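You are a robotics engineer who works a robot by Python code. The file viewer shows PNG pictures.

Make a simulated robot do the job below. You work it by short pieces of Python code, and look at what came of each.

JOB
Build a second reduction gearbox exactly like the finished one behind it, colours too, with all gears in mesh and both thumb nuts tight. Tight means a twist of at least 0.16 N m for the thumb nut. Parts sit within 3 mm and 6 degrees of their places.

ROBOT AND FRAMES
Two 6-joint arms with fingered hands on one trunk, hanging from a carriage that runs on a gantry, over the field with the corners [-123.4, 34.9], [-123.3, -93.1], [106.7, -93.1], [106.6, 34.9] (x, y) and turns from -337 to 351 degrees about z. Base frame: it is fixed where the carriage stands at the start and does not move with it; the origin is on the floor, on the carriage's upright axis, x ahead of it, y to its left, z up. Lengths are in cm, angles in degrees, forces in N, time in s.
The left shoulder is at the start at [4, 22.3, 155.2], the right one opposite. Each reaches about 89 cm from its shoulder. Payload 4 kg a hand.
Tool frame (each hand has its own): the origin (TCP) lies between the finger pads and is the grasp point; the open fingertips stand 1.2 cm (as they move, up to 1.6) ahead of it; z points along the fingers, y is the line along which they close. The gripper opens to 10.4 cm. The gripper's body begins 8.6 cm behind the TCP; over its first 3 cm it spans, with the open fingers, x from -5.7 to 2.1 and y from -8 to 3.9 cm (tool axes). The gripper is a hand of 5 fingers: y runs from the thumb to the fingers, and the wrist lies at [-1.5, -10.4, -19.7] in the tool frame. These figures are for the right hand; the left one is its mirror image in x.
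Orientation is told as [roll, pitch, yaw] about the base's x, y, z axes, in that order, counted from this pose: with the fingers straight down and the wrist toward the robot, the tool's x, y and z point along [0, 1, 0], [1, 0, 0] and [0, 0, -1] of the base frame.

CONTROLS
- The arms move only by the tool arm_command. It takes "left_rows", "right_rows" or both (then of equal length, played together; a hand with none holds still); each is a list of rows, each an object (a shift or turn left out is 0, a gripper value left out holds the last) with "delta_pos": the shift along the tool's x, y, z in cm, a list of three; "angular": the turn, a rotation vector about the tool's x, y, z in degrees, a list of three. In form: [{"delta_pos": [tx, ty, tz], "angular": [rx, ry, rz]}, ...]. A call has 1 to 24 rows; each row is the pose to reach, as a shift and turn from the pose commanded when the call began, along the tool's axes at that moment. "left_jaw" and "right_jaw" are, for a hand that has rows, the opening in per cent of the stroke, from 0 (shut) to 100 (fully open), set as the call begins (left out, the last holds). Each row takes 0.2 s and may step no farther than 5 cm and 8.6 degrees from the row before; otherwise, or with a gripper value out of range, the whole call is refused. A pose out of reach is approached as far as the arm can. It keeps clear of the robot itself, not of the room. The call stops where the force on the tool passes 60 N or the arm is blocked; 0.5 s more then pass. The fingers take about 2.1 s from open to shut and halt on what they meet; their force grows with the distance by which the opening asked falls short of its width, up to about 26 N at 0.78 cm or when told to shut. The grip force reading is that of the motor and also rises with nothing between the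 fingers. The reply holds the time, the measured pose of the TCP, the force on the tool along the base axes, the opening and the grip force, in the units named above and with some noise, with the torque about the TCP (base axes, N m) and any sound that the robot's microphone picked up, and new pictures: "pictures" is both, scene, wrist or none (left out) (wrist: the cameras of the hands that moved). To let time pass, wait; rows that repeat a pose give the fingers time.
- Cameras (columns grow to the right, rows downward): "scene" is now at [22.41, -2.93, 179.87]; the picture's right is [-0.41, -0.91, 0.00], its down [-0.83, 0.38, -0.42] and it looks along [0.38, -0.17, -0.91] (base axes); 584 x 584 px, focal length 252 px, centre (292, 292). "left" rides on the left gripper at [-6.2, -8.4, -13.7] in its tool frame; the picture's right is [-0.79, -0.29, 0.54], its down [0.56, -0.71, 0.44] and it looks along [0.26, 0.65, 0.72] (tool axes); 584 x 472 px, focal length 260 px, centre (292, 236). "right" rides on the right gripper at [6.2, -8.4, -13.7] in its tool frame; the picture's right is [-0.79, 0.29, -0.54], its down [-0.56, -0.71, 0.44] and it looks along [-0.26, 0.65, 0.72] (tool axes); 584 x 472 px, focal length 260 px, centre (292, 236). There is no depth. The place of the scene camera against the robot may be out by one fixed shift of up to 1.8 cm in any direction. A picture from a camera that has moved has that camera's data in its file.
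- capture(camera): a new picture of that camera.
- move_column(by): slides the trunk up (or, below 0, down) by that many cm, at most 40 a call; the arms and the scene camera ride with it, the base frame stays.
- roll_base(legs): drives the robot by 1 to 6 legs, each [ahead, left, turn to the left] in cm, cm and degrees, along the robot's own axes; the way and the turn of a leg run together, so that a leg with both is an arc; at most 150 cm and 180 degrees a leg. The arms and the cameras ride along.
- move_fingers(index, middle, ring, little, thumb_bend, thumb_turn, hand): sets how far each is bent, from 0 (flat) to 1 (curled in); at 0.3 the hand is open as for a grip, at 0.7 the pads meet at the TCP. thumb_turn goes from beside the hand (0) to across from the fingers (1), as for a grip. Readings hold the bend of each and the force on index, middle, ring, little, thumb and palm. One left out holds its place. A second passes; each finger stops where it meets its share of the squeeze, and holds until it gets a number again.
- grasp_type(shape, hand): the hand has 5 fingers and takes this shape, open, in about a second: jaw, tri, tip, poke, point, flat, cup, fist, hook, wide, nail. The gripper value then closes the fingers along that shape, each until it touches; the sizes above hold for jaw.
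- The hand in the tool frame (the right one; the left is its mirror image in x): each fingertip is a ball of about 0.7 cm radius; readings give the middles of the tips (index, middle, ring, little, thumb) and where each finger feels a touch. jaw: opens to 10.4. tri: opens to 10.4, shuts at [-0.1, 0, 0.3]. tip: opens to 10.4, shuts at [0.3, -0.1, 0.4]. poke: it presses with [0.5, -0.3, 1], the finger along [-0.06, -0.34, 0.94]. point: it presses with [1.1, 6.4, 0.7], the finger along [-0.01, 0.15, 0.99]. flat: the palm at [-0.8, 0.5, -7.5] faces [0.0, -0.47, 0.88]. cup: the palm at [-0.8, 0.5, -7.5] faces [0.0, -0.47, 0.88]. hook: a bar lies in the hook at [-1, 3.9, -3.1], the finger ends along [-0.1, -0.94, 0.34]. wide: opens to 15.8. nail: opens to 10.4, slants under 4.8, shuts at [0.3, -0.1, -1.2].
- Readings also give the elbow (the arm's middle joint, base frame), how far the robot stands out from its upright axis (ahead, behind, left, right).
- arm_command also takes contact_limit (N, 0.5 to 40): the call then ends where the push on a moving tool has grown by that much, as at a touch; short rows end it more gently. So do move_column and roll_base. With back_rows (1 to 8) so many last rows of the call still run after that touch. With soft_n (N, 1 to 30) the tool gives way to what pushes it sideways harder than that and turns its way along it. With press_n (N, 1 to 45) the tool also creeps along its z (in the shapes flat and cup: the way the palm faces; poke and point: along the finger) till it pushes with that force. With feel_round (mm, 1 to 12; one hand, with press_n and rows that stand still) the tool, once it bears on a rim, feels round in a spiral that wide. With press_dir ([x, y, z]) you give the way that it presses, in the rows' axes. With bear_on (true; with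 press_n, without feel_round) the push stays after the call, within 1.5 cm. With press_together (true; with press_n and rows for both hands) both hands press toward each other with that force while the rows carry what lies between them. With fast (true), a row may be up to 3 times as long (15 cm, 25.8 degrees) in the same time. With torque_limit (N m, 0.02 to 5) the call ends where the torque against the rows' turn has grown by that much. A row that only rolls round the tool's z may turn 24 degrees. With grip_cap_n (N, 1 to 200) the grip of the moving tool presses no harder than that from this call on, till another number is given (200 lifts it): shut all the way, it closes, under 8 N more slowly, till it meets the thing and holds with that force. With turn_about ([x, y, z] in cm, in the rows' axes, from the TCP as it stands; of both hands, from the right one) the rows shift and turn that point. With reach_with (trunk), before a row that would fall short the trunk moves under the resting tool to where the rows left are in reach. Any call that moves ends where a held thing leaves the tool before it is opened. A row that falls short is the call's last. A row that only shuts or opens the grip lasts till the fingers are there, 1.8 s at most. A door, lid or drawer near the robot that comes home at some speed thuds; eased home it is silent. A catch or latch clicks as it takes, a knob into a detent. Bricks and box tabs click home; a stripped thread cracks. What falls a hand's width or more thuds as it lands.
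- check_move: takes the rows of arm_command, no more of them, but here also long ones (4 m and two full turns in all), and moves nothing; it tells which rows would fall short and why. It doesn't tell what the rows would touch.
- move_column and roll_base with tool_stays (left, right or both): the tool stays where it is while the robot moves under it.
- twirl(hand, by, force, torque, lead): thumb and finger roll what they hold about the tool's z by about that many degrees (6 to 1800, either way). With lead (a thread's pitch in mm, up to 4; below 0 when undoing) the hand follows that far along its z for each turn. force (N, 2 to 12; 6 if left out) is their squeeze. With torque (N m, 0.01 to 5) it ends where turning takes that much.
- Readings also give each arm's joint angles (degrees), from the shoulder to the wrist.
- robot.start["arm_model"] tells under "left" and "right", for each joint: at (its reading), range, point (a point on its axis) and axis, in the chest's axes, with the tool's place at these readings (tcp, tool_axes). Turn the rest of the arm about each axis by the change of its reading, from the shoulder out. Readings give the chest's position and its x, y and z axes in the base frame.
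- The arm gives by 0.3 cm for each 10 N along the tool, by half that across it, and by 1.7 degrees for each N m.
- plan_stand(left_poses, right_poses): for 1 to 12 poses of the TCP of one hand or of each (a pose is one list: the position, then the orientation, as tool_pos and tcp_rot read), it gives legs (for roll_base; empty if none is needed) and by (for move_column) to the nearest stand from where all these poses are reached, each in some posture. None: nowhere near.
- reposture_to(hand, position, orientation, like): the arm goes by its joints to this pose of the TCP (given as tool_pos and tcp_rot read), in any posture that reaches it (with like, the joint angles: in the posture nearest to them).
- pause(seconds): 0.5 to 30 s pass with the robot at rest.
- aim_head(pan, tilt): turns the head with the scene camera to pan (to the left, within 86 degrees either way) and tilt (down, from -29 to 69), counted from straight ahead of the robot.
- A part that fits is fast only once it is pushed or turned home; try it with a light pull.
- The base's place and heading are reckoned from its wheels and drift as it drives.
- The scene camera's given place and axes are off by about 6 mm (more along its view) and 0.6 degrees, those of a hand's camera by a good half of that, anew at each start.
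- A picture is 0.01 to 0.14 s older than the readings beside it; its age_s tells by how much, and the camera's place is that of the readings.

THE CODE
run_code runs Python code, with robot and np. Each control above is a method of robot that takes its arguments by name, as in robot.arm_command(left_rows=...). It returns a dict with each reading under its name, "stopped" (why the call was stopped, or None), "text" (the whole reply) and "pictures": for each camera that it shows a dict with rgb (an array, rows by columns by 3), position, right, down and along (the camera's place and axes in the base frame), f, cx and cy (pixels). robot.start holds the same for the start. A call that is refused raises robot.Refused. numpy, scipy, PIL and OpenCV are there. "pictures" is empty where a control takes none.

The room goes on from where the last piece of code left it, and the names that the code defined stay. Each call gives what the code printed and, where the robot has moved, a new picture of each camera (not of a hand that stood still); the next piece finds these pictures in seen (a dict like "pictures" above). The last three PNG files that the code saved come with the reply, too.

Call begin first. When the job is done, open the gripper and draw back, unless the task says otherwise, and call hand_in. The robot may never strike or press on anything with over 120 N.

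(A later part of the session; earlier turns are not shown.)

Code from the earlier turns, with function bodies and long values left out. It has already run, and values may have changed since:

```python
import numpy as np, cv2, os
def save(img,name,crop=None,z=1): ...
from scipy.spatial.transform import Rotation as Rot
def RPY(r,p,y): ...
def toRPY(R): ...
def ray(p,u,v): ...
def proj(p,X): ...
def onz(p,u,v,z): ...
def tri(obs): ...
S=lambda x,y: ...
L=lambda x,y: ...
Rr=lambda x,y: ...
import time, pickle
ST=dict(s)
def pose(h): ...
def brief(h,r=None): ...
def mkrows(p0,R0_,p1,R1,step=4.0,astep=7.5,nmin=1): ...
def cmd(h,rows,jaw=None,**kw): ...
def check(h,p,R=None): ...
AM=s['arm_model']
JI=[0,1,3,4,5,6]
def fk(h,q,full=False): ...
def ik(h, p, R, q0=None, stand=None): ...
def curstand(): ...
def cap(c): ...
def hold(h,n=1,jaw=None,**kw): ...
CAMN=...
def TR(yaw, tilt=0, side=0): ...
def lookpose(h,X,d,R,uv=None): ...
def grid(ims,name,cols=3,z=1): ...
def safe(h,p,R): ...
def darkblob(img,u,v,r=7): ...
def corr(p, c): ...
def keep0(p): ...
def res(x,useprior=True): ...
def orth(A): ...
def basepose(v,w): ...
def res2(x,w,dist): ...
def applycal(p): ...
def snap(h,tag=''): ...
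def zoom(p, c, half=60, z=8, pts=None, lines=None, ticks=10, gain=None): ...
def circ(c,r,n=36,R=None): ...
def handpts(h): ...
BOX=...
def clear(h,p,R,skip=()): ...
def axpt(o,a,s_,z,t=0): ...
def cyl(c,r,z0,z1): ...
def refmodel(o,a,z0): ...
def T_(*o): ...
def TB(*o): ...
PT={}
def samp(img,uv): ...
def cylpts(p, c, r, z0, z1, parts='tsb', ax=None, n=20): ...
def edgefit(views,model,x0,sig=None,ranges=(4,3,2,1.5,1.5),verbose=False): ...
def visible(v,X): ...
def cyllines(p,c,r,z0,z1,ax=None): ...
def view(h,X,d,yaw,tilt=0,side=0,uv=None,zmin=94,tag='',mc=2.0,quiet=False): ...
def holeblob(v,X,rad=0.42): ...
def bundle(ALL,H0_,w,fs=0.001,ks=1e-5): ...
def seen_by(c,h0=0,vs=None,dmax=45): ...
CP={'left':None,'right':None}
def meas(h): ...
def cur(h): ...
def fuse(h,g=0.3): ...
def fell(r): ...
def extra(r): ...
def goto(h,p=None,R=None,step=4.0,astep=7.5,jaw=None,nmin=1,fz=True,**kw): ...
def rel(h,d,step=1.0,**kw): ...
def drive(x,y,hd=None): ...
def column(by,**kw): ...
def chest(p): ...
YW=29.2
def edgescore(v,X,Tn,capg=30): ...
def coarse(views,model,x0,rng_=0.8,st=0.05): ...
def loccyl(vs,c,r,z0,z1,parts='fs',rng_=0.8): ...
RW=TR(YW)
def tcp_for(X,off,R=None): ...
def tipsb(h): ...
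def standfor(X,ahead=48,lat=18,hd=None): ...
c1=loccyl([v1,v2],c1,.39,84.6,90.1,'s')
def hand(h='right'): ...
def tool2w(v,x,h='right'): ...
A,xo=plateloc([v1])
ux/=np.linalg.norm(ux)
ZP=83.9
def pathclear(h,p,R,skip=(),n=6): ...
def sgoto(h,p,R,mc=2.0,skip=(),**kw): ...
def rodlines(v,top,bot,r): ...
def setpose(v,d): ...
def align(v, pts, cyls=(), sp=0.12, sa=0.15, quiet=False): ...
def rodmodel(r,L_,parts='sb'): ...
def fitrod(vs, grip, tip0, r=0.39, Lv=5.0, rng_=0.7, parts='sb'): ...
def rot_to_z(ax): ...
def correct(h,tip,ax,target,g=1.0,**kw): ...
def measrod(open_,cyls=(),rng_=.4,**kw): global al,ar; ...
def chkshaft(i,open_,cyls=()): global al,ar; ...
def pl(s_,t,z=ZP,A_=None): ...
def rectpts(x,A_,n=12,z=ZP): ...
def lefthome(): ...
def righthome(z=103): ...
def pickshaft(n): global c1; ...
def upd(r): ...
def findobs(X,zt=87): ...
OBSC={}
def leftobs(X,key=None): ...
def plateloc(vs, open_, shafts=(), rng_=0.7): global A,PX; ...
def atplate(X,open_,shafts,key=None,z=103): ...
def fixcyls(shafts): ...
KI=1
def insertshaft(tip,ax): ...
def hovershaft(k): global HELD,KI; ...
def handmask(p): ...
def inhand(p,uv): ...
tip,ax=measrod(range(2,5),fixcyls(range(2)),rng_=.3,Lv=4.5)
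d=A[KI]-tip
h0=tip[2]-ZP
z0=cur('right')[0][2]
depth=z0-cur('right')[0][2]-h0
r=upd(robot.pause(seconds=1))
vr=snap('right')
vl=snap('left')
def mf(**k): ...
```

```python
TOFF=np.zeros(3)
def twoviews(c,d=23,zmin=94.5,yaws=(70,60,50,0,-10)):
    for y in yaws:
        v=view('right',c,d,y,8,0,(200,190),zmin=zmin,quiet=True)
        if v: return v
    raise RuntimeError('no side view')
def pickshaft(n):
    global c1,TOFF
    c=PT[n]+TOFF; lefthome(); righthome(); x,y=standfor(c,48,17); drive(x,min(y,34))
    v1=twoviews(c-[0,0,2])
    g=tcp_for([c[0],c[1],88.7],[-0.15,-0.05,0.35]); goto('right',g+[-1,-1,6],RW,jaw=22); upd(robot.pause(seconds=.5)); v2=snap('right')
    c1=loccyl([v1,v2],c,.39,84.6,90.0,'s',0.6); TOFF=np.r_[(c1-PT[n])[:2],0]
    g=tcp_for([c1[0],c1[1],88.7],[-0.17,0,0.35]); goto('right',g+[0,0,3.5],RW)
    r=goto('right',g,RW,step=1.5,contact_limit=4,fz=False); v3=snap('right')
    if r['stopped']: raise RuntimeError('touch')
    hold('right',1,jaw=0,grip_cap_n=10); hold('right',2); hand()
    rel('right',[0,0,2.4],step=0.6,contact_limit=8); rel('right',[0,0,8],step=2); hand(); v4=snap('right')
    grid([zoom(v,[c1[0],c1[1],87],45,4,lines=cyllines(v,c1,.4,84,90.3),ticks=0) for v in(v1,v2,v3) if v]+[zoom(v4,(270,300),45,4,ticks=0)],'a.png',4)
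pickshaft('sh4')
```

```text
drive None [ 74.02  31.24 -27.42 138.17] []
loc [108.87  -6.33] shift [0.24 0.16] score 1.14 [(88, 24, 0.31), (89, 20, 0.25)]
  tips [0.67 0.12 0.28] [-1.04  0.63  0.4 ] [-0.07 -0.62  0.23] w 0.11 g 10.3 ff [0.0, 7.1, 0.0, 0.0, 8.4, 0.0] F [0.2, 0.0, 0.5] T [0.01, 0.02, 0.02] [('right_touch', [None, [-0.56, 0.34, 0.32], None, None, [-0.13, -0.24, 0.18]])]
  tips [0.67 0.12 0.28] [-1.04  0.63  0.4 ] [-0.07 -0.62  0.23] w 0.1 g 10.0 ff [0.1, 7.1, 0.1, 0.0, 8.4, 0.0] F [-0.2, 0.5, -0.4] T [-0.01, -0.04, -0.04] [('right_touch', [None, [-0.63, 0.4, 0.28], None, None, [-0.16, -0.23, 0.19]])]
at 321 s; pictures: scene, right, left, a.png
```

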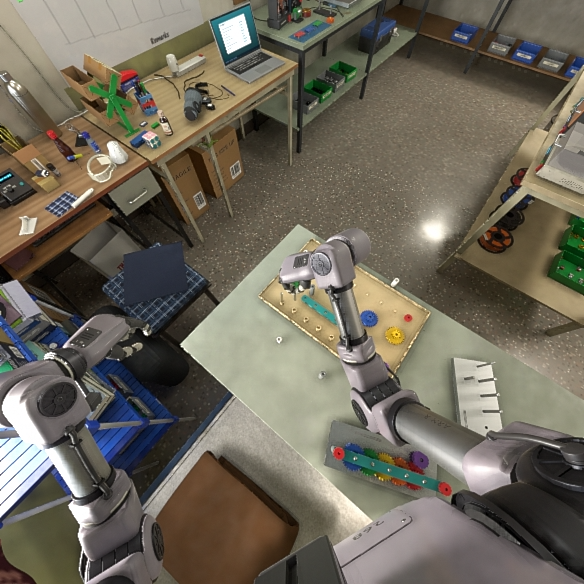

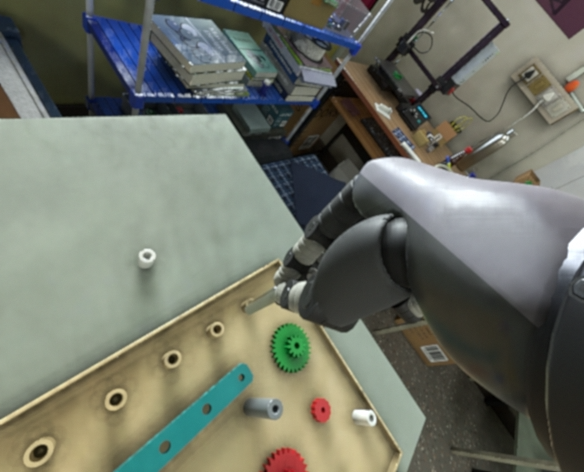

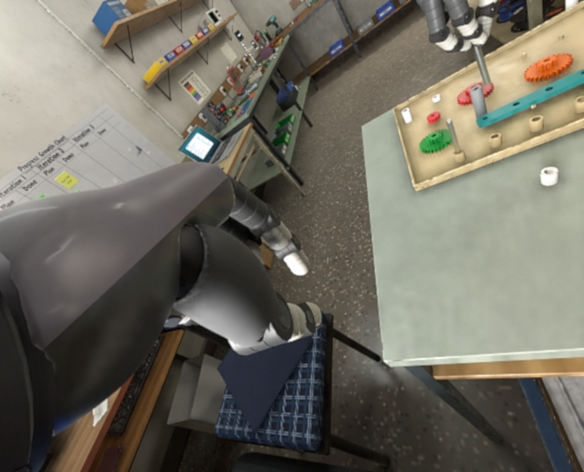

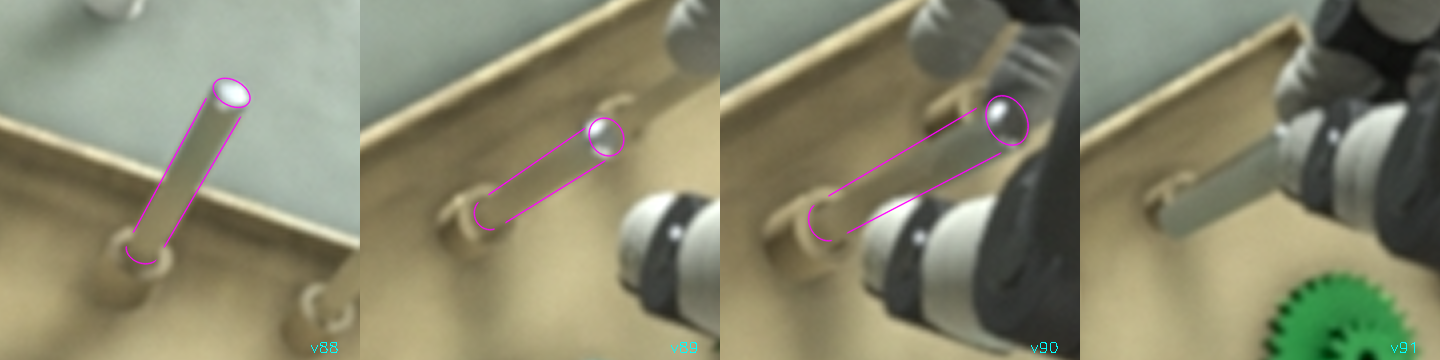

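```python
tip,ax=hovershaft(3)
```

```text
drive None [  5.34  25.33 -27.35 138.08] []
  plate [0.1  0.02 0.06] 1.01 [(92, 107, 0.37)]
Traceback (most recent call last):
  File "code52", line 2, in <module>
    tip,ax=hovershaft(3)
           ~~~~~~~~~~^^^
  File "code45", line 6, in hovershaft
    atplate(A[k],range(k,5),range(k),'A%d'%k); hand()
    ~~~~~~~^^^^^^^^^^^^^^^^^^^^^^^^^^^^^^^^^^
  File "code43", line 45, in atplate
    leftobs(X,key)
    ~~~~~~~^^^^^^^
  File "code43", line 27, in leftobs
    raise RuntimeError('no observer pose')
RuntimeError: no observer pose
at 328 s; pictures: scene, right, left
```

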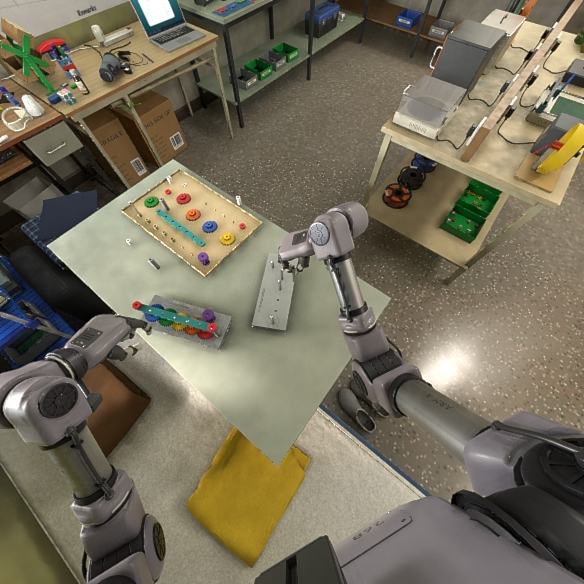

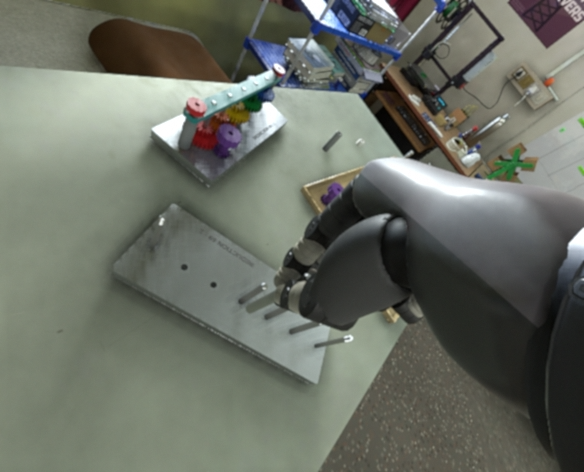

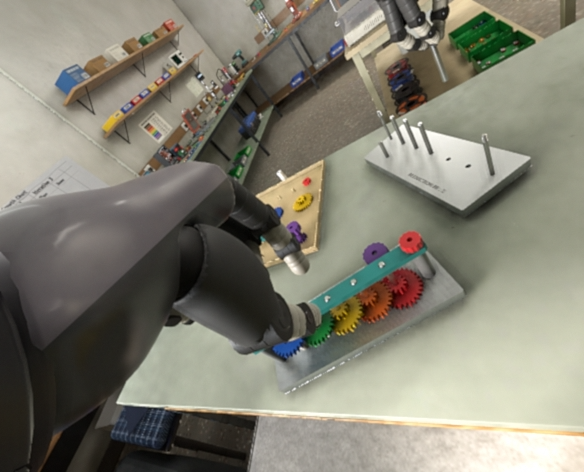

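```python
from scipy.optimize import minimize
def rodr(ax,a):
    K=np.array([[0,-ax[2],ax[1]],[ax[2],0,-ax[0]],[-ax[1],ax[0],0]]); return np.eye(3)+np.sin(a)*K+(1-np.cos(a))*K@K
AMN={h:dict(pt=np.array(AM[h]['point']),ax=np.array([np.array(a)/(np.linalg.norm(a) or 1) for a in AM[h]['axis']]),at=np.array(AM[h]['at']),tcp=np.array(AM[h]['tcp']),R=np.array(AM[h]['tool_axes']).T) for h in AM}
def fk(h,q,full=False):
    m=AMN[h]; R=np.eye(3); t=np.zeros(3); pts=[]
    for i in range(7):
        pts.append(R@m['pt'][i]+t)
        if i==2: continue
        Q=rodr(m['ax'][i],np.radians(q[i]-m['at'][i])); t=t+R@(m['pt'][i]-Q@m['pt'][i]); R=R@Q
    p=R@m['tcp']+t; R=R@m['R']
    return (p,R,np.array(pts)) if full else (p,R)
BOX['ref']=((65.1,13.7,87.6),(13.7,1.6,3.9),21.8); BOX['ref2']=((65.4,12.6,85),(14.2,5.8,3.6),21.8); BOX['plate']=((49.5,-14.6,87),(14.2,5.7,4.3),119)
def boxdist(W,rad):
    out=[]
    for k,(c,hs,a) in BOX.items():
        ca,sa=np.cos(np.radians(a)),np.sin(np.radians(a)); L_=(W-c)@np.array([[ca,-sa,0],[sa,ca,0],[0,0,1]]); D_=np.abs(L_)-hs
        out.append(np.linalg.norm(np.clip(D_,0,None),axis=1)+np.minimum(D_.max(1),0)-rad)
    return np.array(out)
def findobs(X,zt=87,azw=-105,elw=15,Rr=None,zs=(86,92,98)):
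    X=np.array([X[0],X[1],zt]); st=curstand(); Rz=Rot.from_euler('z',st[2],degrees=True).as_matrix(); o=np.array([st[0],st[1],st[3]]); hp=handpts('left'); hr=handpts('right'); Rr=RW if Rr is None else Rr
    RH=np.vstack([np.array([X[0],X[1],z])+hr[:,:3]@Rr.T for z in zs]); RHr=np.tile(hr[:,3],len(zs)); c0,A0=CAMN['left']
    def ev(x):
        q=np.zeros(7);q[JI]=x; p,R,pts=fk('left',q,True); p=Rz@p+o;R=Rz@R; el=Rz@pts[3]+o
        W=p+hp[:,:3]@R.T; W=np.vstack([W]+[W[-1]+(el-W[-1])*t for t in(.25,.5,.75,1)]); rad=np.r_[hp[:,3],5.5,5.5,6,7]
        c=boxdist(W,rad).min(); c2=(np.linalg.norm(W[:,None]-RH[None],axis=2)-rad[:,None]-RHr[None]).min()
        cam=p+R@c0; w=X-cam; d=np.linalg.norm(w); az=np.degrees(np.arctan2(w[1],w[0])); elv=np.degrees(np.arctan2(-w[2],np.hypot(*w[:2])))
        pen=0
        for Y in (X+[0,0,7],X-[0,0,3.5],X+ux*6,X-ux*6):
            k=A0@(R.T@(Y-cam)); u=292+260*k[0]/max(k[2],.1); v=236+260*k[1]/max(k[2],.1)
            pen+=max(0,u-555)+max(0,30-v)+max(0,v-440)+min(max(0,345-u),max(0,v-140)+max(0,100-u))
        pen=pen*.15+4*max(0,3.3-c)+3*max(0,4.5-c2)+2*max(0,-8.5-q[1])+max(0,35-q[3])+max(0,abs(q[5])-105)+max(0,q[3]-132)+max(0,abs(q[4])-100)+max(0,abs(q[6])-130)+max(0,q[1]-50)
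        return d+0.1*abs(az-azw)+0.15*abs(elv-elw)+pen,p,R,az,elv,d,pen
    out=[]
    for x0 in([15,-5,85,45,-70,-65],[30,0,70,60,-90,-70],[5,-5,100,35,-65,-50],[25,5,85,80,-80,-90]):
        x0=np.array(x0,float); r=minimize(lambda x:ev(x)[0],x0,method='Nelder-Mead',options=dict(maxfev=900,initial_simplex=np.vstack([x0,x0+12*np.eye(6)])))
        e=ev(r.x)
        if e[6]<1.0: out.append(e[:6])
    out.sort(key=lambda b:b[0]); return out
t_=time.time(); b=findobs(A[3]); print(time.time()-t_)
for e in b: print(round(e[0],1),e[1],toRPY(e[2]),np.round(e[3:],1),e[1]+e[2]@CAMN['left'][0])
```

```text
3.1043543815612793
26.2 [57.71 -5.95 94.41] [  14.41  -43.13 -105.7 ] [-105.    24.4   24.8] [52.47 10.22 97.22]
27.6 [58.08 -4.76 92.8 ] [-15.19 -38.22 -76.34] [-104.    28.9   25.4] [52.02 10.01 99.27]
28.1 [58.19 -4.68 92.74] [-24.45 -34.88 -67.64] [-105.    31.1   25.7] [ 52.32   9.66 100.28]
33.4 [54.61  0.76 97.15] [-45.44 -45.11 -33.55] [-85.   28.7  29.3] [ 44.38  14.04 101.11]
at 328 s; pictures: none, as the robot has not moved
```

```python
def leftobs(X,key=None,**kw):
    st=np.array(curstand())
    if key in OBSC and np.linalg.norm(OBSC[key][0]-st)<1: cand=[OBSC[key][1]]
    else: cand=findobs(X,**kw)
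    for b in cand:
        p,R=b[1],b[2]; up=np.array([p[0]+1,p[1]+6,max(102,p[2]+3)])
        if safe('left',up,R)[0] and safe('left',p,R)[0]:
            print('  obs az %.0f el %.0f d %.0f'%b[3:],p); sgoto('left',up,R); sgoto('left',p,R); OBSC[key]=(st,b); return
    raise RuntimeError('no observer pose')
def lefthome():
    p,R=cur('left'); tgt=chest([49,21,105])
    if np.linalg.norm(p-tgt)>3: sgoto('left',[p[0]+1,p[1]+6,max(102,p[2]+3)],R,mc=1.5)
    sgoto('left',tgt,TR(curstand()[2]-42,12))
OBSC={}
leftobs(A[3],'A3'); print(ST['left_joint angles'])
HELD={'tip':np.array([-.1,-.3,6.5]),'grip':np.array([-.25,.15,.35])}
goto('right',tcp_for(A[KI]+[0,0,9],HELD['tip']),RW); goto('right',tcp_for(A[KI]+[0,0,1.6],HELD['tip']),RW,step=2,contact_limit=4)
tip,ax=measrod(range(KI,5),fixcyls(range(KI)),rng_=.8)
```

```text
obs az -105 el 24 d 25 [57.71 -5.95 94.41]
[26.8, -8.5, 0.0, 65.9, 71.3, -63.9, -93.2]
  align right [ 0.01 -0.02  0.02 -0.05  0.06  0.14] holes [0.1] edges [20, 18, 16, 15, 20]
  align left [ 0.05  0.09 -0.07 -0.16 -0.04  0.01] holes [0.0, 0.0] edges [14, 17, 18, 2, 13]
  rod tip [ 46.87 -11.23  85.6 ] tilt [ 3.24 -2.28] [(93, 35, 0.17), (94, 42, 0.3)]
  in tool [ 0.05 -0.01  6.52] [-0.32  0.16  0.35] vs hole [0.24 0.36 1.69]
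at 336 s; pictures: scene, right, left, a.png
```

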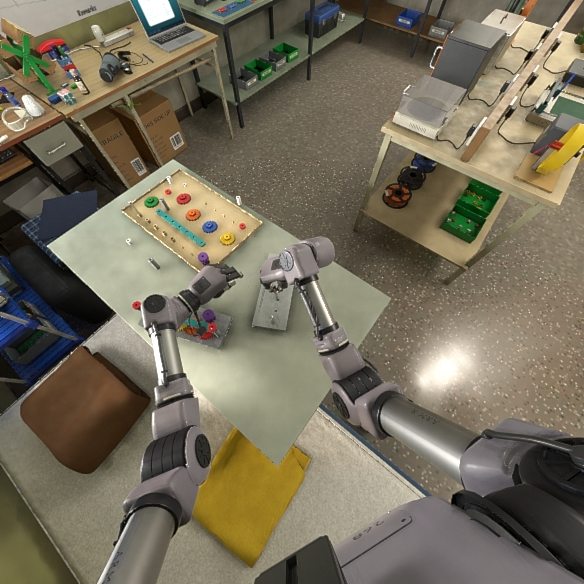

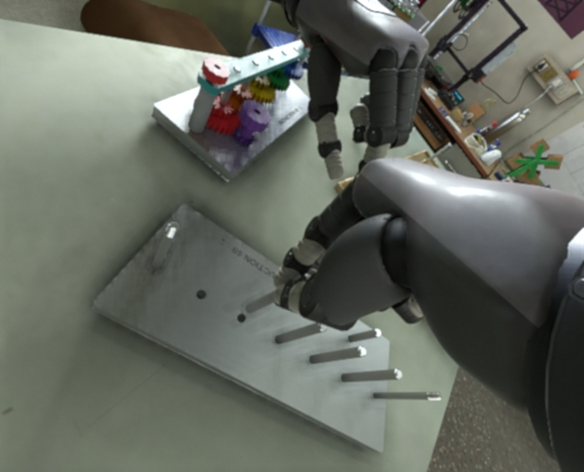

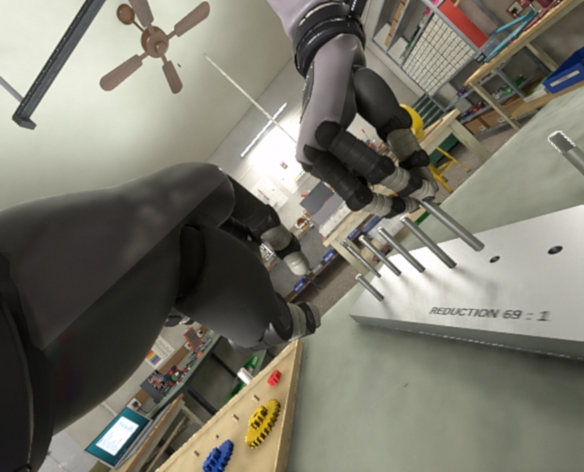

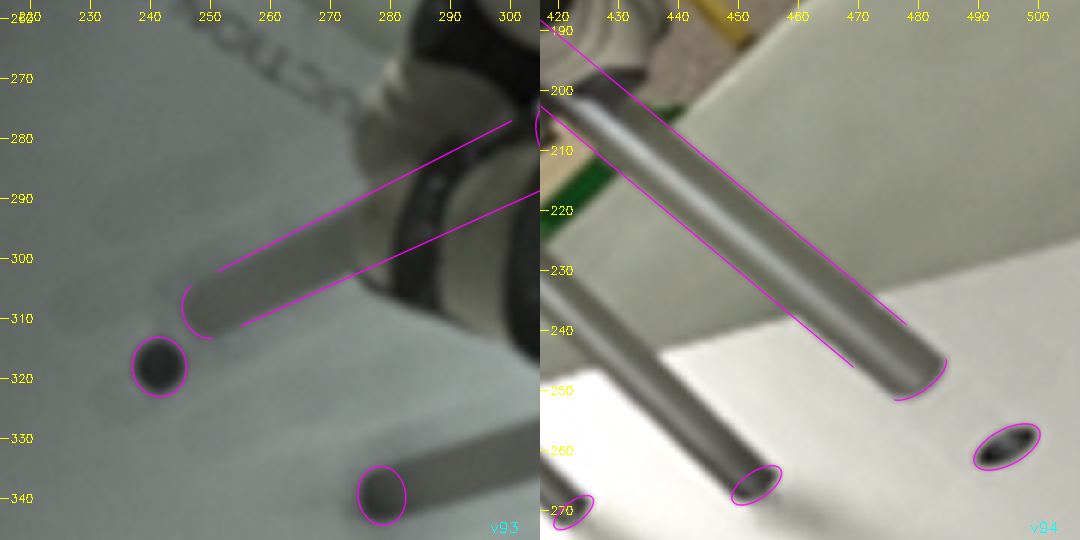

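```python
insertshaft(tip,ax); os.replace('a.png','b.png')
pickshaft('sh5')
```

```text
align right [ 0.18  0.04 -0.08  0.02  0.    0.09] holes [0.1] edges [20, 14, 13, 12, 20]
  align left [ 0.04  0.11 -0.06 -0.16 -0.05  0.01] holes [0.0, 0.0] edges [14, 17, 18, 2, 14]
  rod tip [ 46.64 -11.68  85.13] tilt [ 0.38 -0.09] [(95, 32, 0.24), (96, 42, 0.2)]
  in tool [ 0.06 -0.02  6.5 ] [-0.33  0.16  0.35] vs hole [ 0.02 -0.08  1.22]
   ["stopped in row 13 (right hand): the force on the tool changed by as much as was asked; the commanded pose now lies on the row's line, as far along as the tool got"]
STOPPED stopped in row 13 (right hand): the force on the tool changed by as much as was asked; the commanded pose now lies on the row's line, as far along as the tool got
  tips [0.42 0.06 0.23] [-0.98  0.67  0.27] [-0.02 -0.84  0.34] w 0.0 g 10.4 ff [0.0, 9.4, 0.0, 0.0, 9.0, 0.1] F [0.4, 1.1, 0.9] T [0.03, -0.01, 0.0] [('right_touch', [None, [-0.55, 0.32, 0.42], None, None, [-0.11, -0.29, 0.29]])]
depth 1.3429217249024106 tcp [ 46.35 -11.49  89.05]
  align right [ 0.1   0.02 -0.01  0.03  0.05  0.01] holes [0.0] edges [0, 0, 20, 3, 1]
  align left [ 0.04  0.06 -0.06 -0.12 -0.04  0.03] holes [0.0] edges [12, 16, 18, 2, 13]
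top [ 46.64 -11.58  90.24] [0.01 0.01] [(97, 38, 0.35), (98, 40, 0.26)]
drive None [ 80.08  31.25 -27.27 137.98] []
loc [113.87  -6.32] shift [-0.02 -0.09] score 1.15 [(99, 24, 0.3), (100, 24, 0.23)]
  tips [0.67 0.58 0.42] [-0.99  0.76  0.37] [ 0.04 -0.61  0.26] w 0.0 g 8.7 ff [3.2, 5.9, 0.0, 0.1, 6.9, 0.0] F [0.5, -0.6, 0.7] T [-0.01, 0.01, -0.03] [('right_touch', [[0.09, 0.44, 0.44], [-0.65, 0.38, 0.32], None, None, [-0.17, -0.12, 0.27]])]
  tips [0.62 0.61 0.26] [-0.99  0.76  0.37] [ 0.07 -0.64  0.14] w 0.0 g 9.7 ff [4.6, 7.3, 0.0, 0.0, 8.3, 0.0] F [-1.0, 0.2, -0.5] T [0.0, 0.0, 0.0] [('right_touch', [[0.21, 0.37, 0.23], [-0.61, 0.5, 0.45], None, None, [-0.21, -0.14, 0.28]])]
at 367 s; pictures: scene, right, left, b.png, a.png
```

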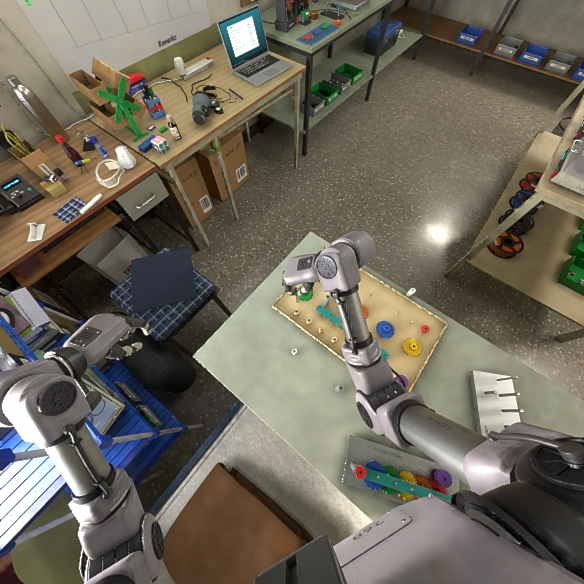

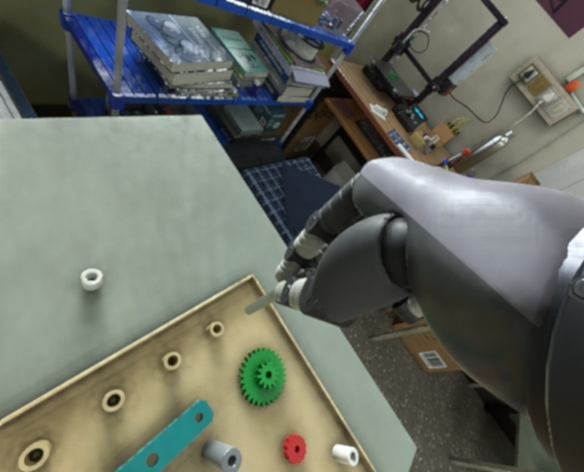

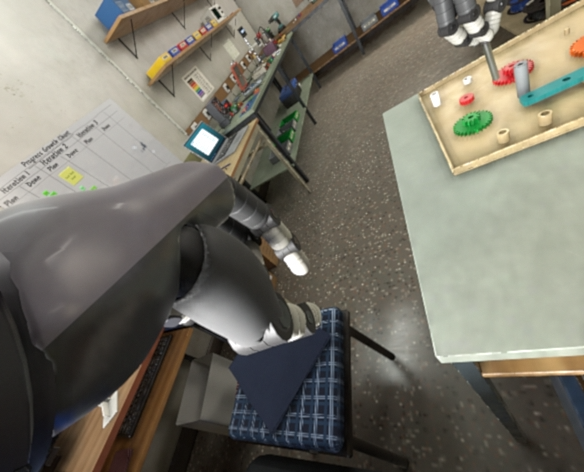

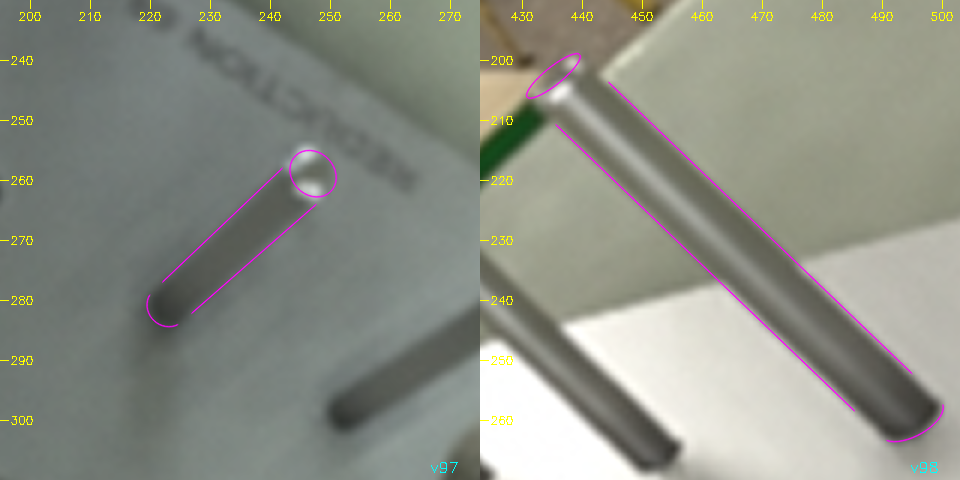

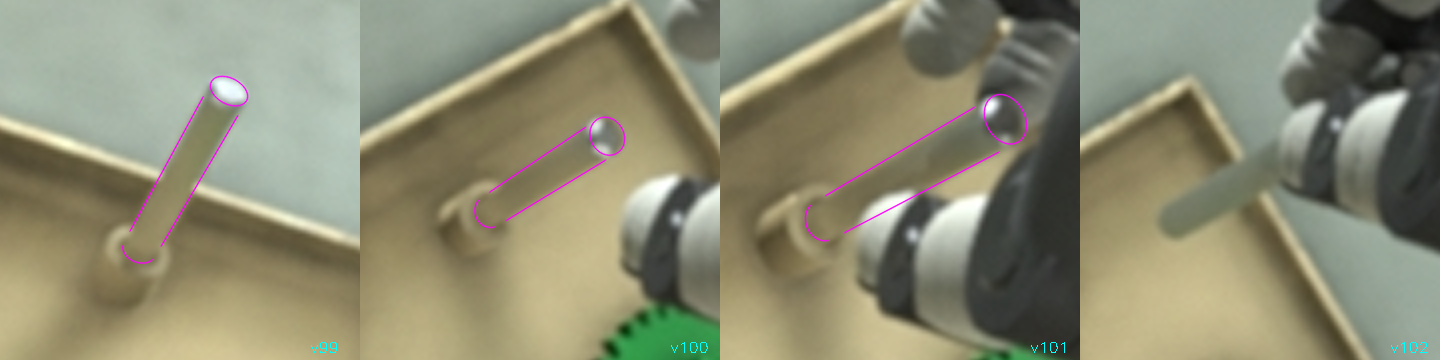

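```python
tip,ax=hovershaft(4)
```

```text
drive None [  4.2   28.67 -27.26 138.16] []
  plate [ 0.04 -0.14 -0.01] 0.95 [(103, 104, 0.33)]
  obs az -80 el 15 d 26 [49.68  2.   96.8 ]
  tips [0.62 0.61 0.26] [-0.99  0.76  0.37] [ 0.08 -0.58  0.25] w 0.06 g 9.4 ff [5.1, 8.1, 0.0, 0.0, 8.3, 0.0] F [0.3, 0.3, -1.1] T [-0.03, 0.03, 0.04] [('right_touch', [[0.28, 0.39, 0.3], [-0.64, 0.52, 0.27], None, None, [-0.16, -0.11, 0.26]])]
  align right [ 0.05 -0.14 -0.   -0.03  0.07  0.04] holes [] edges [20, 20, 15, 15, 8, 20]
  align left [-0.13  0.03  0.03 -0.31 -0.38 -0.09] holes [0.3] edges [19, 12, 19, 15, 19, 14]
  rod tip [44.82 -8.23 85.29] tilt [4.34 0.89] [(104, 31, 0.27), (105, 35, 0.27)]
  in tool [-0.07 -0.12  6.61] [-0.22  0.35  0.35] vs hole [ 0.21 -0.01  1.39]
at 384 s; pictures: scene, right, left, a.png
```

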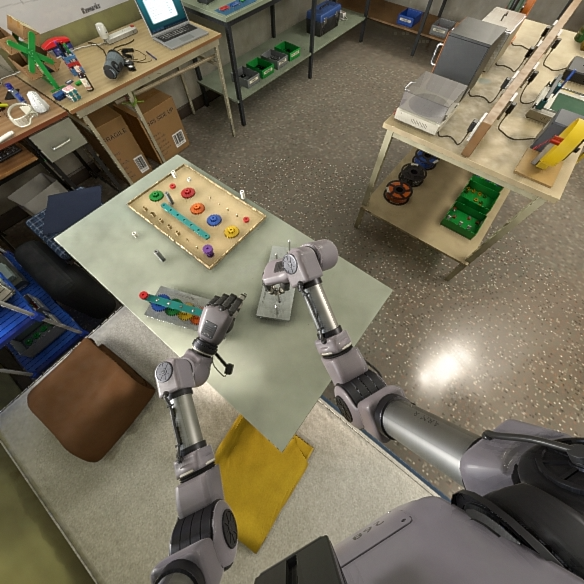

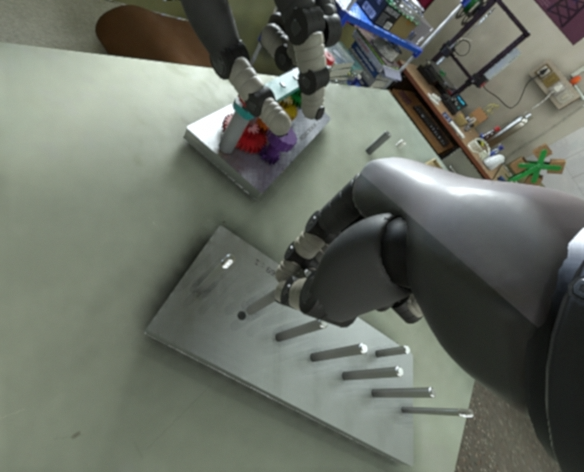

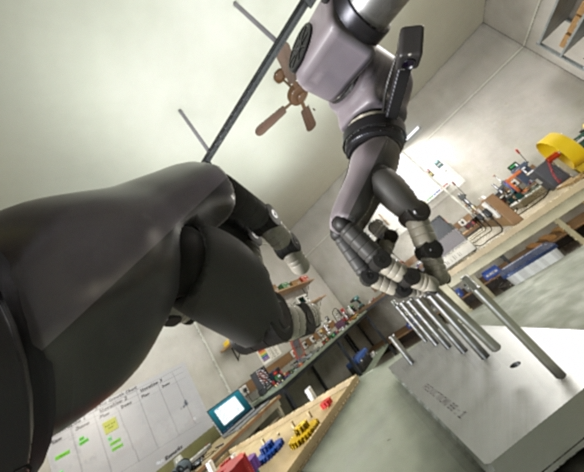

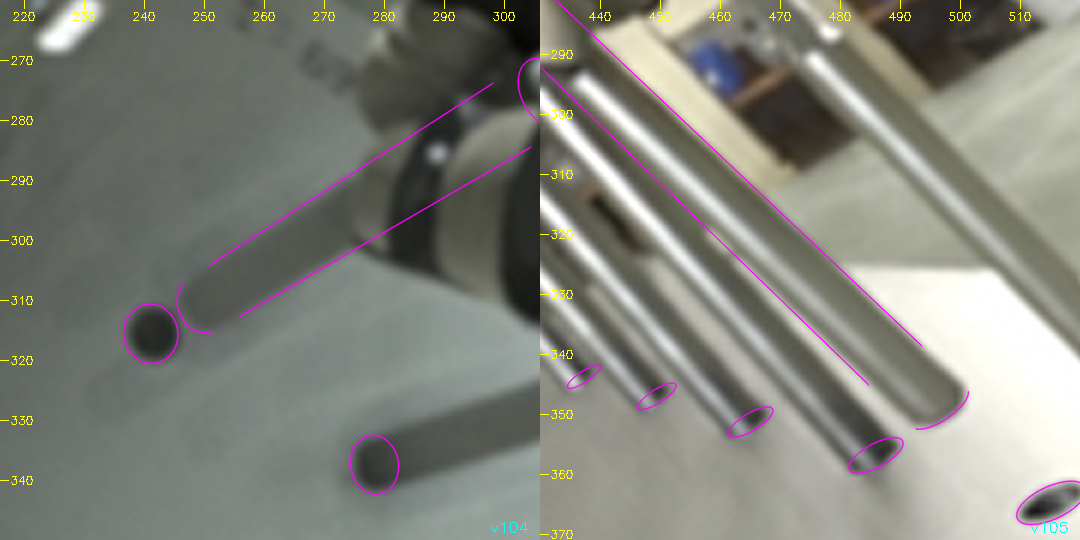

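```python
insertshaft(tip,ax)
lefthome()
v1=view('right',A[2]+[0,0,3],26,YW,25,0,(170,170),zmin=93); v2=snap('left')
for v in (v1,):
    w=align(v,[],fixcyls(range(5))); save(zoom(w,A[2]+[0,0,3],(150,100),4,lines=sum([cyllines(w,a,.4,ZP,90.45) for a in A],[]),ticks=0),'b.png')
```

```text
align right [ 0.04 -0.04  0.   -0.01  0.05  0.02] holes [] edges [20, 20, 14, 13, 3, 20]
  align left [-0.13  0.02  0.03 -0.29 -0.37 -0.07] holes [0.4] edges [20, 12, 19, 16, 16, 13]
  rod tip [44.61 -8.14 85.29] tilt [-1.86  0.06] [(106, 34, 0.29), (107, 40, 0.44)]
  in tool [-0.1  -0.07  6.63] [-0.15  0.21  0.35] vs hole [-0.    0.07  1.38]
  align right [ 0.04 -0.13  0.   -0.03  0.07  0.01] holes [] edges [20, 20, 14, 13, 5, 20]
  align left [-0.1   0.02  0.03 -0.24 -0.31 -0.1 ] holes [0.3] edges [20, 13, 19, 19, 19, 16]
  rod tip [44.62 -8.3  85.16] tilt [-0.69  0.45] [(108, 36, 0.35), (109, 40, 0.5)]
  in tool [-0.11 -0.08  6.82] [-0.11  0.18  0.35] vs hole [ 0.01 -0.09  1.26]
   ["stopped in row 13 (right hand): the force on the tool changed by as much as was asked; the commanded pose now lies on the row's line, as far along as the tool got"]
STOPPED stopped in row 13 (right hand): the force on the tool changed by as much as was asked; the commanded pose now lies on the row's line, as far along as the tool got
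  tips [0.62 0.61 0.26] [-1.01  0.75  0.32] [ 0.06 -0.52  0.21] w 0.04 g 9.4 ff [6.1, 8.9, 0.1, 0.0, 8.8, 0.0] F [0.5, 0.6, 1.3] T [0.01, -0.01, -0.01] [('right_touch', [[0.15, 0.36, 0.33], [-0.62, 0.52, 0.29], None, None, [-0.09, -0.06, 0.33]])]
depth 1.3721265149012538 tcp [44.4  -8.13 89.16]
  align right [ 0.09 -0.08 -0.   -0.03  0.08  0.  ] holes [] edges [0, 0, 0, 20, 5, 20]
  align left [-0.07  0.08 -0.   -0.17 -0.17  0.02] holes [] edges [20, 12, 19, 20, 15, 14]
top [44.5  -8.25 90.27] [-0.11 -0.04] [(110, 36, 0.41), (111, 38, 0.6)]
  align right [-0.08 -0.05 -0.   -0.03 -0.02  0.01] holes [] edges [14, 20, 20, 19, 18, 18, 19]
at 400 s; pictures: scene, right, left, a.png, b.png
```

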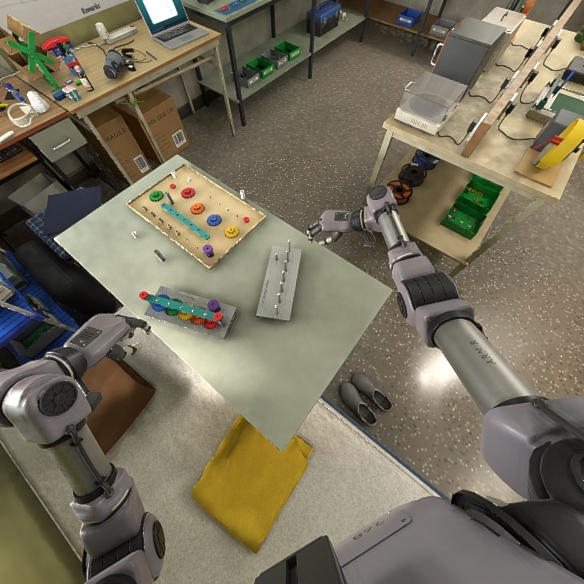

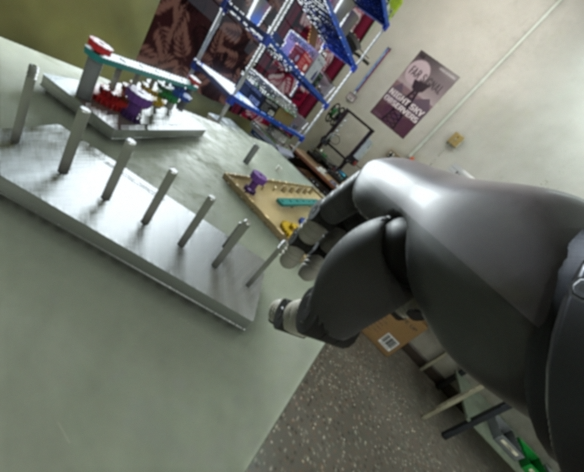

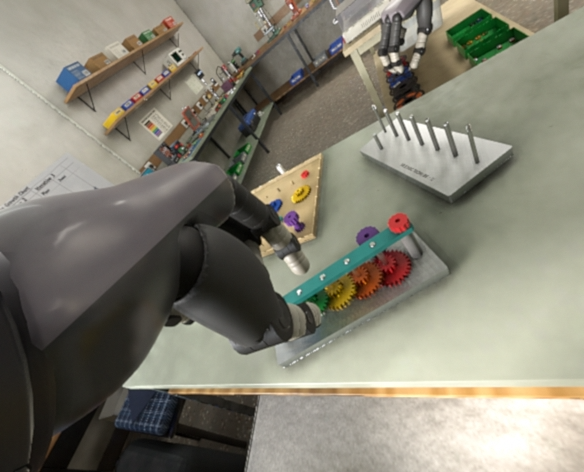

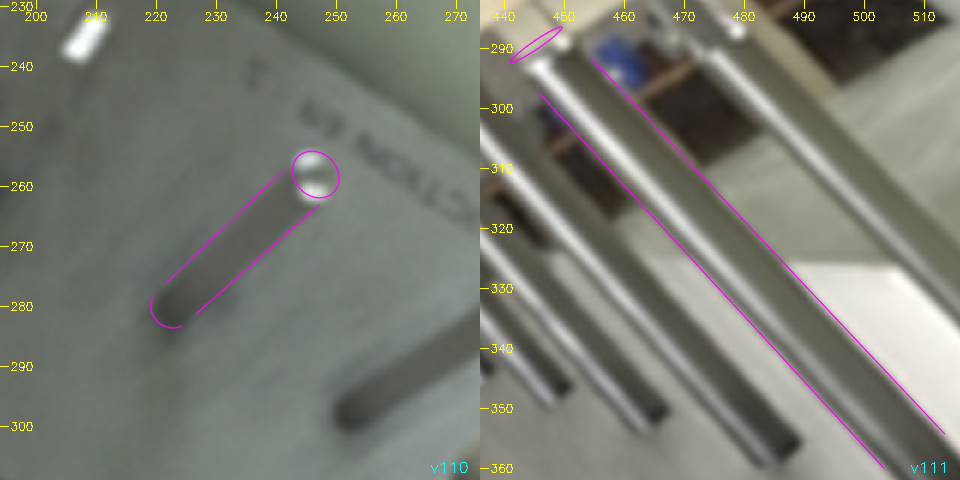

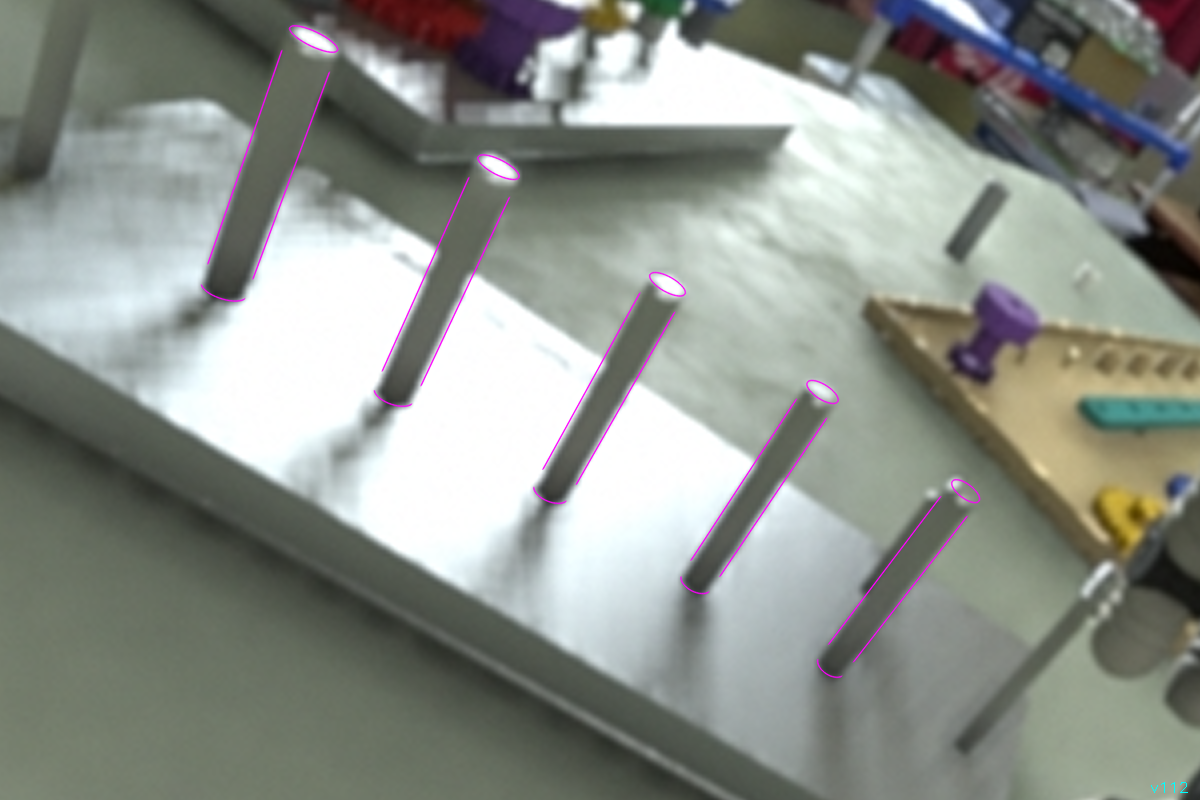

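```python
def locate(n,r,h,z0,parts='fsb',lat=17,ahead=48,yaws=(70,60,50,0,-10),zmin=94.5,R=None,over=(-1,-1,7)):
    global TOFF,lv
    c=PT[n]+TOFF; c[2]=z0+h; lefthome(); righthome(); x,y=standfor(c,ahead,lat); drive(x,min(y,34))
    v1=twoviews(c-[0,0,h/2],zmin=zmin,yaws=yaws)
    goto('right',[c[0]+over[0],c[1]+over[1],max(c[2]+over[2],zmin-1)],RW if R is None else R); upd(robot.pause(seconds=.5)); v2=snap('right'); lv=[v1,v2]
    c1=loccyl(lv,c,r,z0,z0+h,parts,0.6); TOFF=np.r_[(c1-PT[n])[:2],0]
    grid([zoom(v,c1-[0,0,h/2],35,6,lines=cyllines(v,c1,r,z0,z0+h),ticks=0) for v in lv],'a.png',4); return c1
ZT=82.0; ZF=82.4
c1=locate('spT',.8,3.6,ZT)
```

```text
drive None [ 54.09   1.05 -27.52 138.11] []
loc [ 87.55 -36.16] shift [-0.2 -0.1] score 1.52 [(114, 43, 0.55), (115, 48, 0.45)]
at 411 s; pictures: scene, right, left, a.png
```

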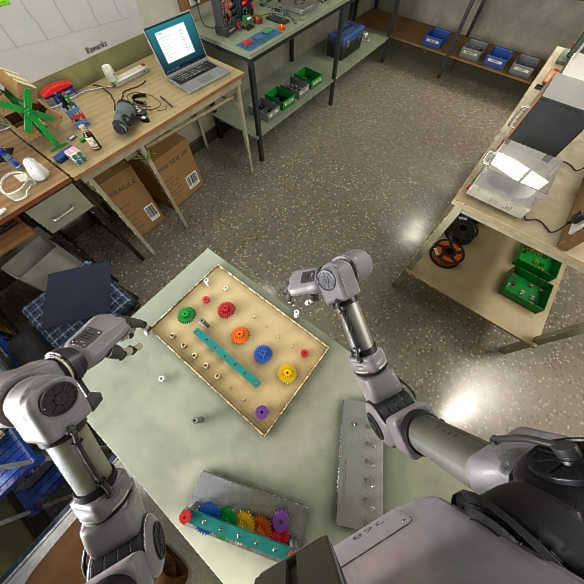

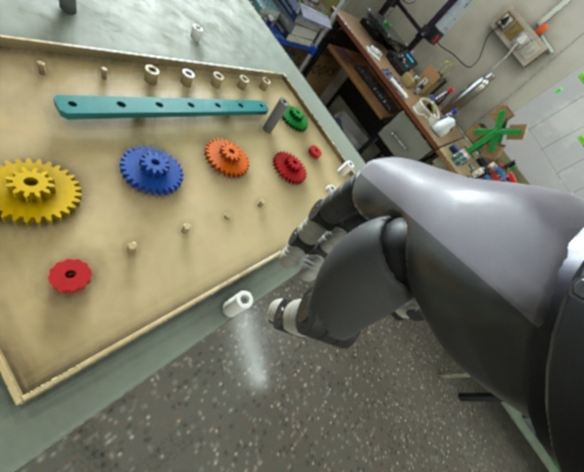

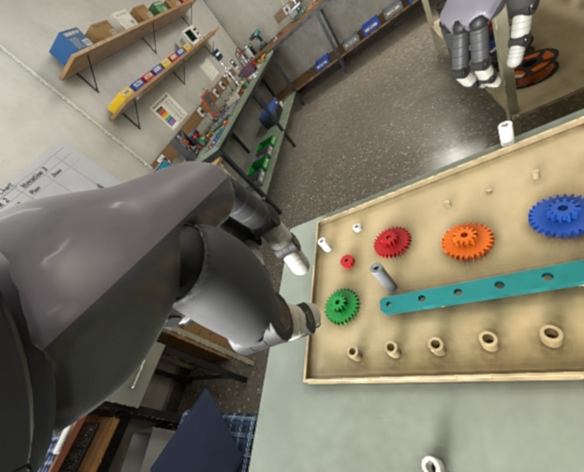

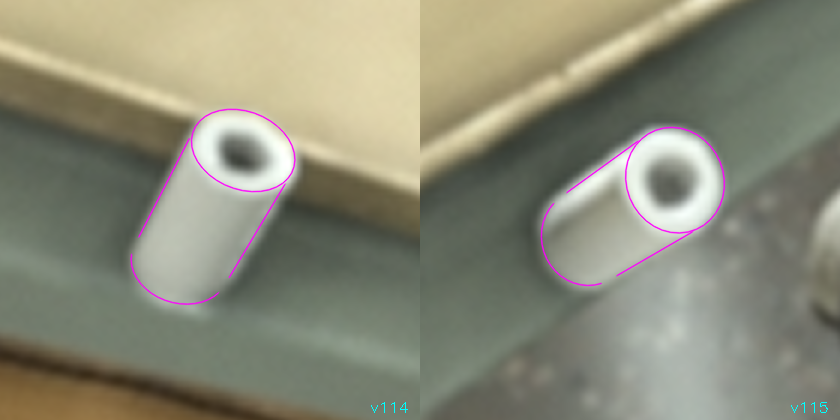

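```python
def gripcyl(c1,zc,off,jaw,cap_,r,z0,z1,R=None,lift=8):
    R=RW if R is None else R
    g=tcp_for([c1[0],c1[1],zc],off,R); goto('right',g+[0,0,max(3.0,z1-zc+2)],R,jaw=jaw); fuse('right',.3)
    q=tcp_for([c1[0],c1[1],zc],off,R); r_=goto('right',q,R,step=1.0,contact_limit=3,fz=False); v3=snap('right')
    if r_['stopped']: raise RuntimeError('touch')
    hold('right',1,jaw=0,grip_cap_n=cap_); hold('right',3); hand(); v35=snap('right')
    rel('right',[0,0,2.0],step=0.6,contact_limit=6); hand(); rel('right',[0,0,lift],step=2); hand(); v4=snap('right')
    grid([zoom(v,[c1[0],c1[1],zc],45,5,lines=cyllines(v,c1,r,z0,z1),ticks=0) for v in(v3,v35)]+[zoom(v4,proj(v3,[c1[0],c1[1],zc]),45,5,ticks=0)],'a.png',4)
gripcyl(c1,84.5,[-.17,.12,.35],31,7,.8,ZT,ZT+3.6)
```

```text
tips [0.61 0.97 0.37] [-0.96  0.97  0.26] [-0.13 -1.48  0.27] w 0.86 g 5.1 ff [3.2, 1.6, 0.0, 0.1, 4.9, 0.0] F [-0.3, 0.4, 0.0] T [0.0, 0.01, -0.03] [('right_touch', [[0.38, 0.48, 0.37], [-0.67, 0.55, 0.38], None, None, [-0.1, -0.91, 0.34]])]
  tips [0.61 0.97 0.37] [-0.96  0.97  0.26] [-0.13 -1.48  0.27] w 0.86 g 5.0 ff [3.3, 1.6, 0.1, 0.1, 4.7, 0.0] F [0.2, 0.0, 0.5] T [0.0, 0.0, 0.03] [('right_touch', [[0.48, 0.49, 0.43], [-0.66, 0.49, 0.26], None, None, [-0.11, -0.92, 0.29]])]
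  tips [0.61 0.97 0.37] [-0.96  0.97  0.26] [-0.08 -1.39  0.31] w 0.86 g 4.9 ff [3.4, 1.6, 0.0, 0.0, 4.7, 0.0] F [0.9, 0.5, -0.1] T [0.03, 0.01, -0.03] [('right_touch', [[0.4, 0.53, 0.4], [-0.69, 0.49, 0.19], None, None, [-0.08, -0.93, 0.28]])]
at 419 s; pictures: scene, right, a.png
```

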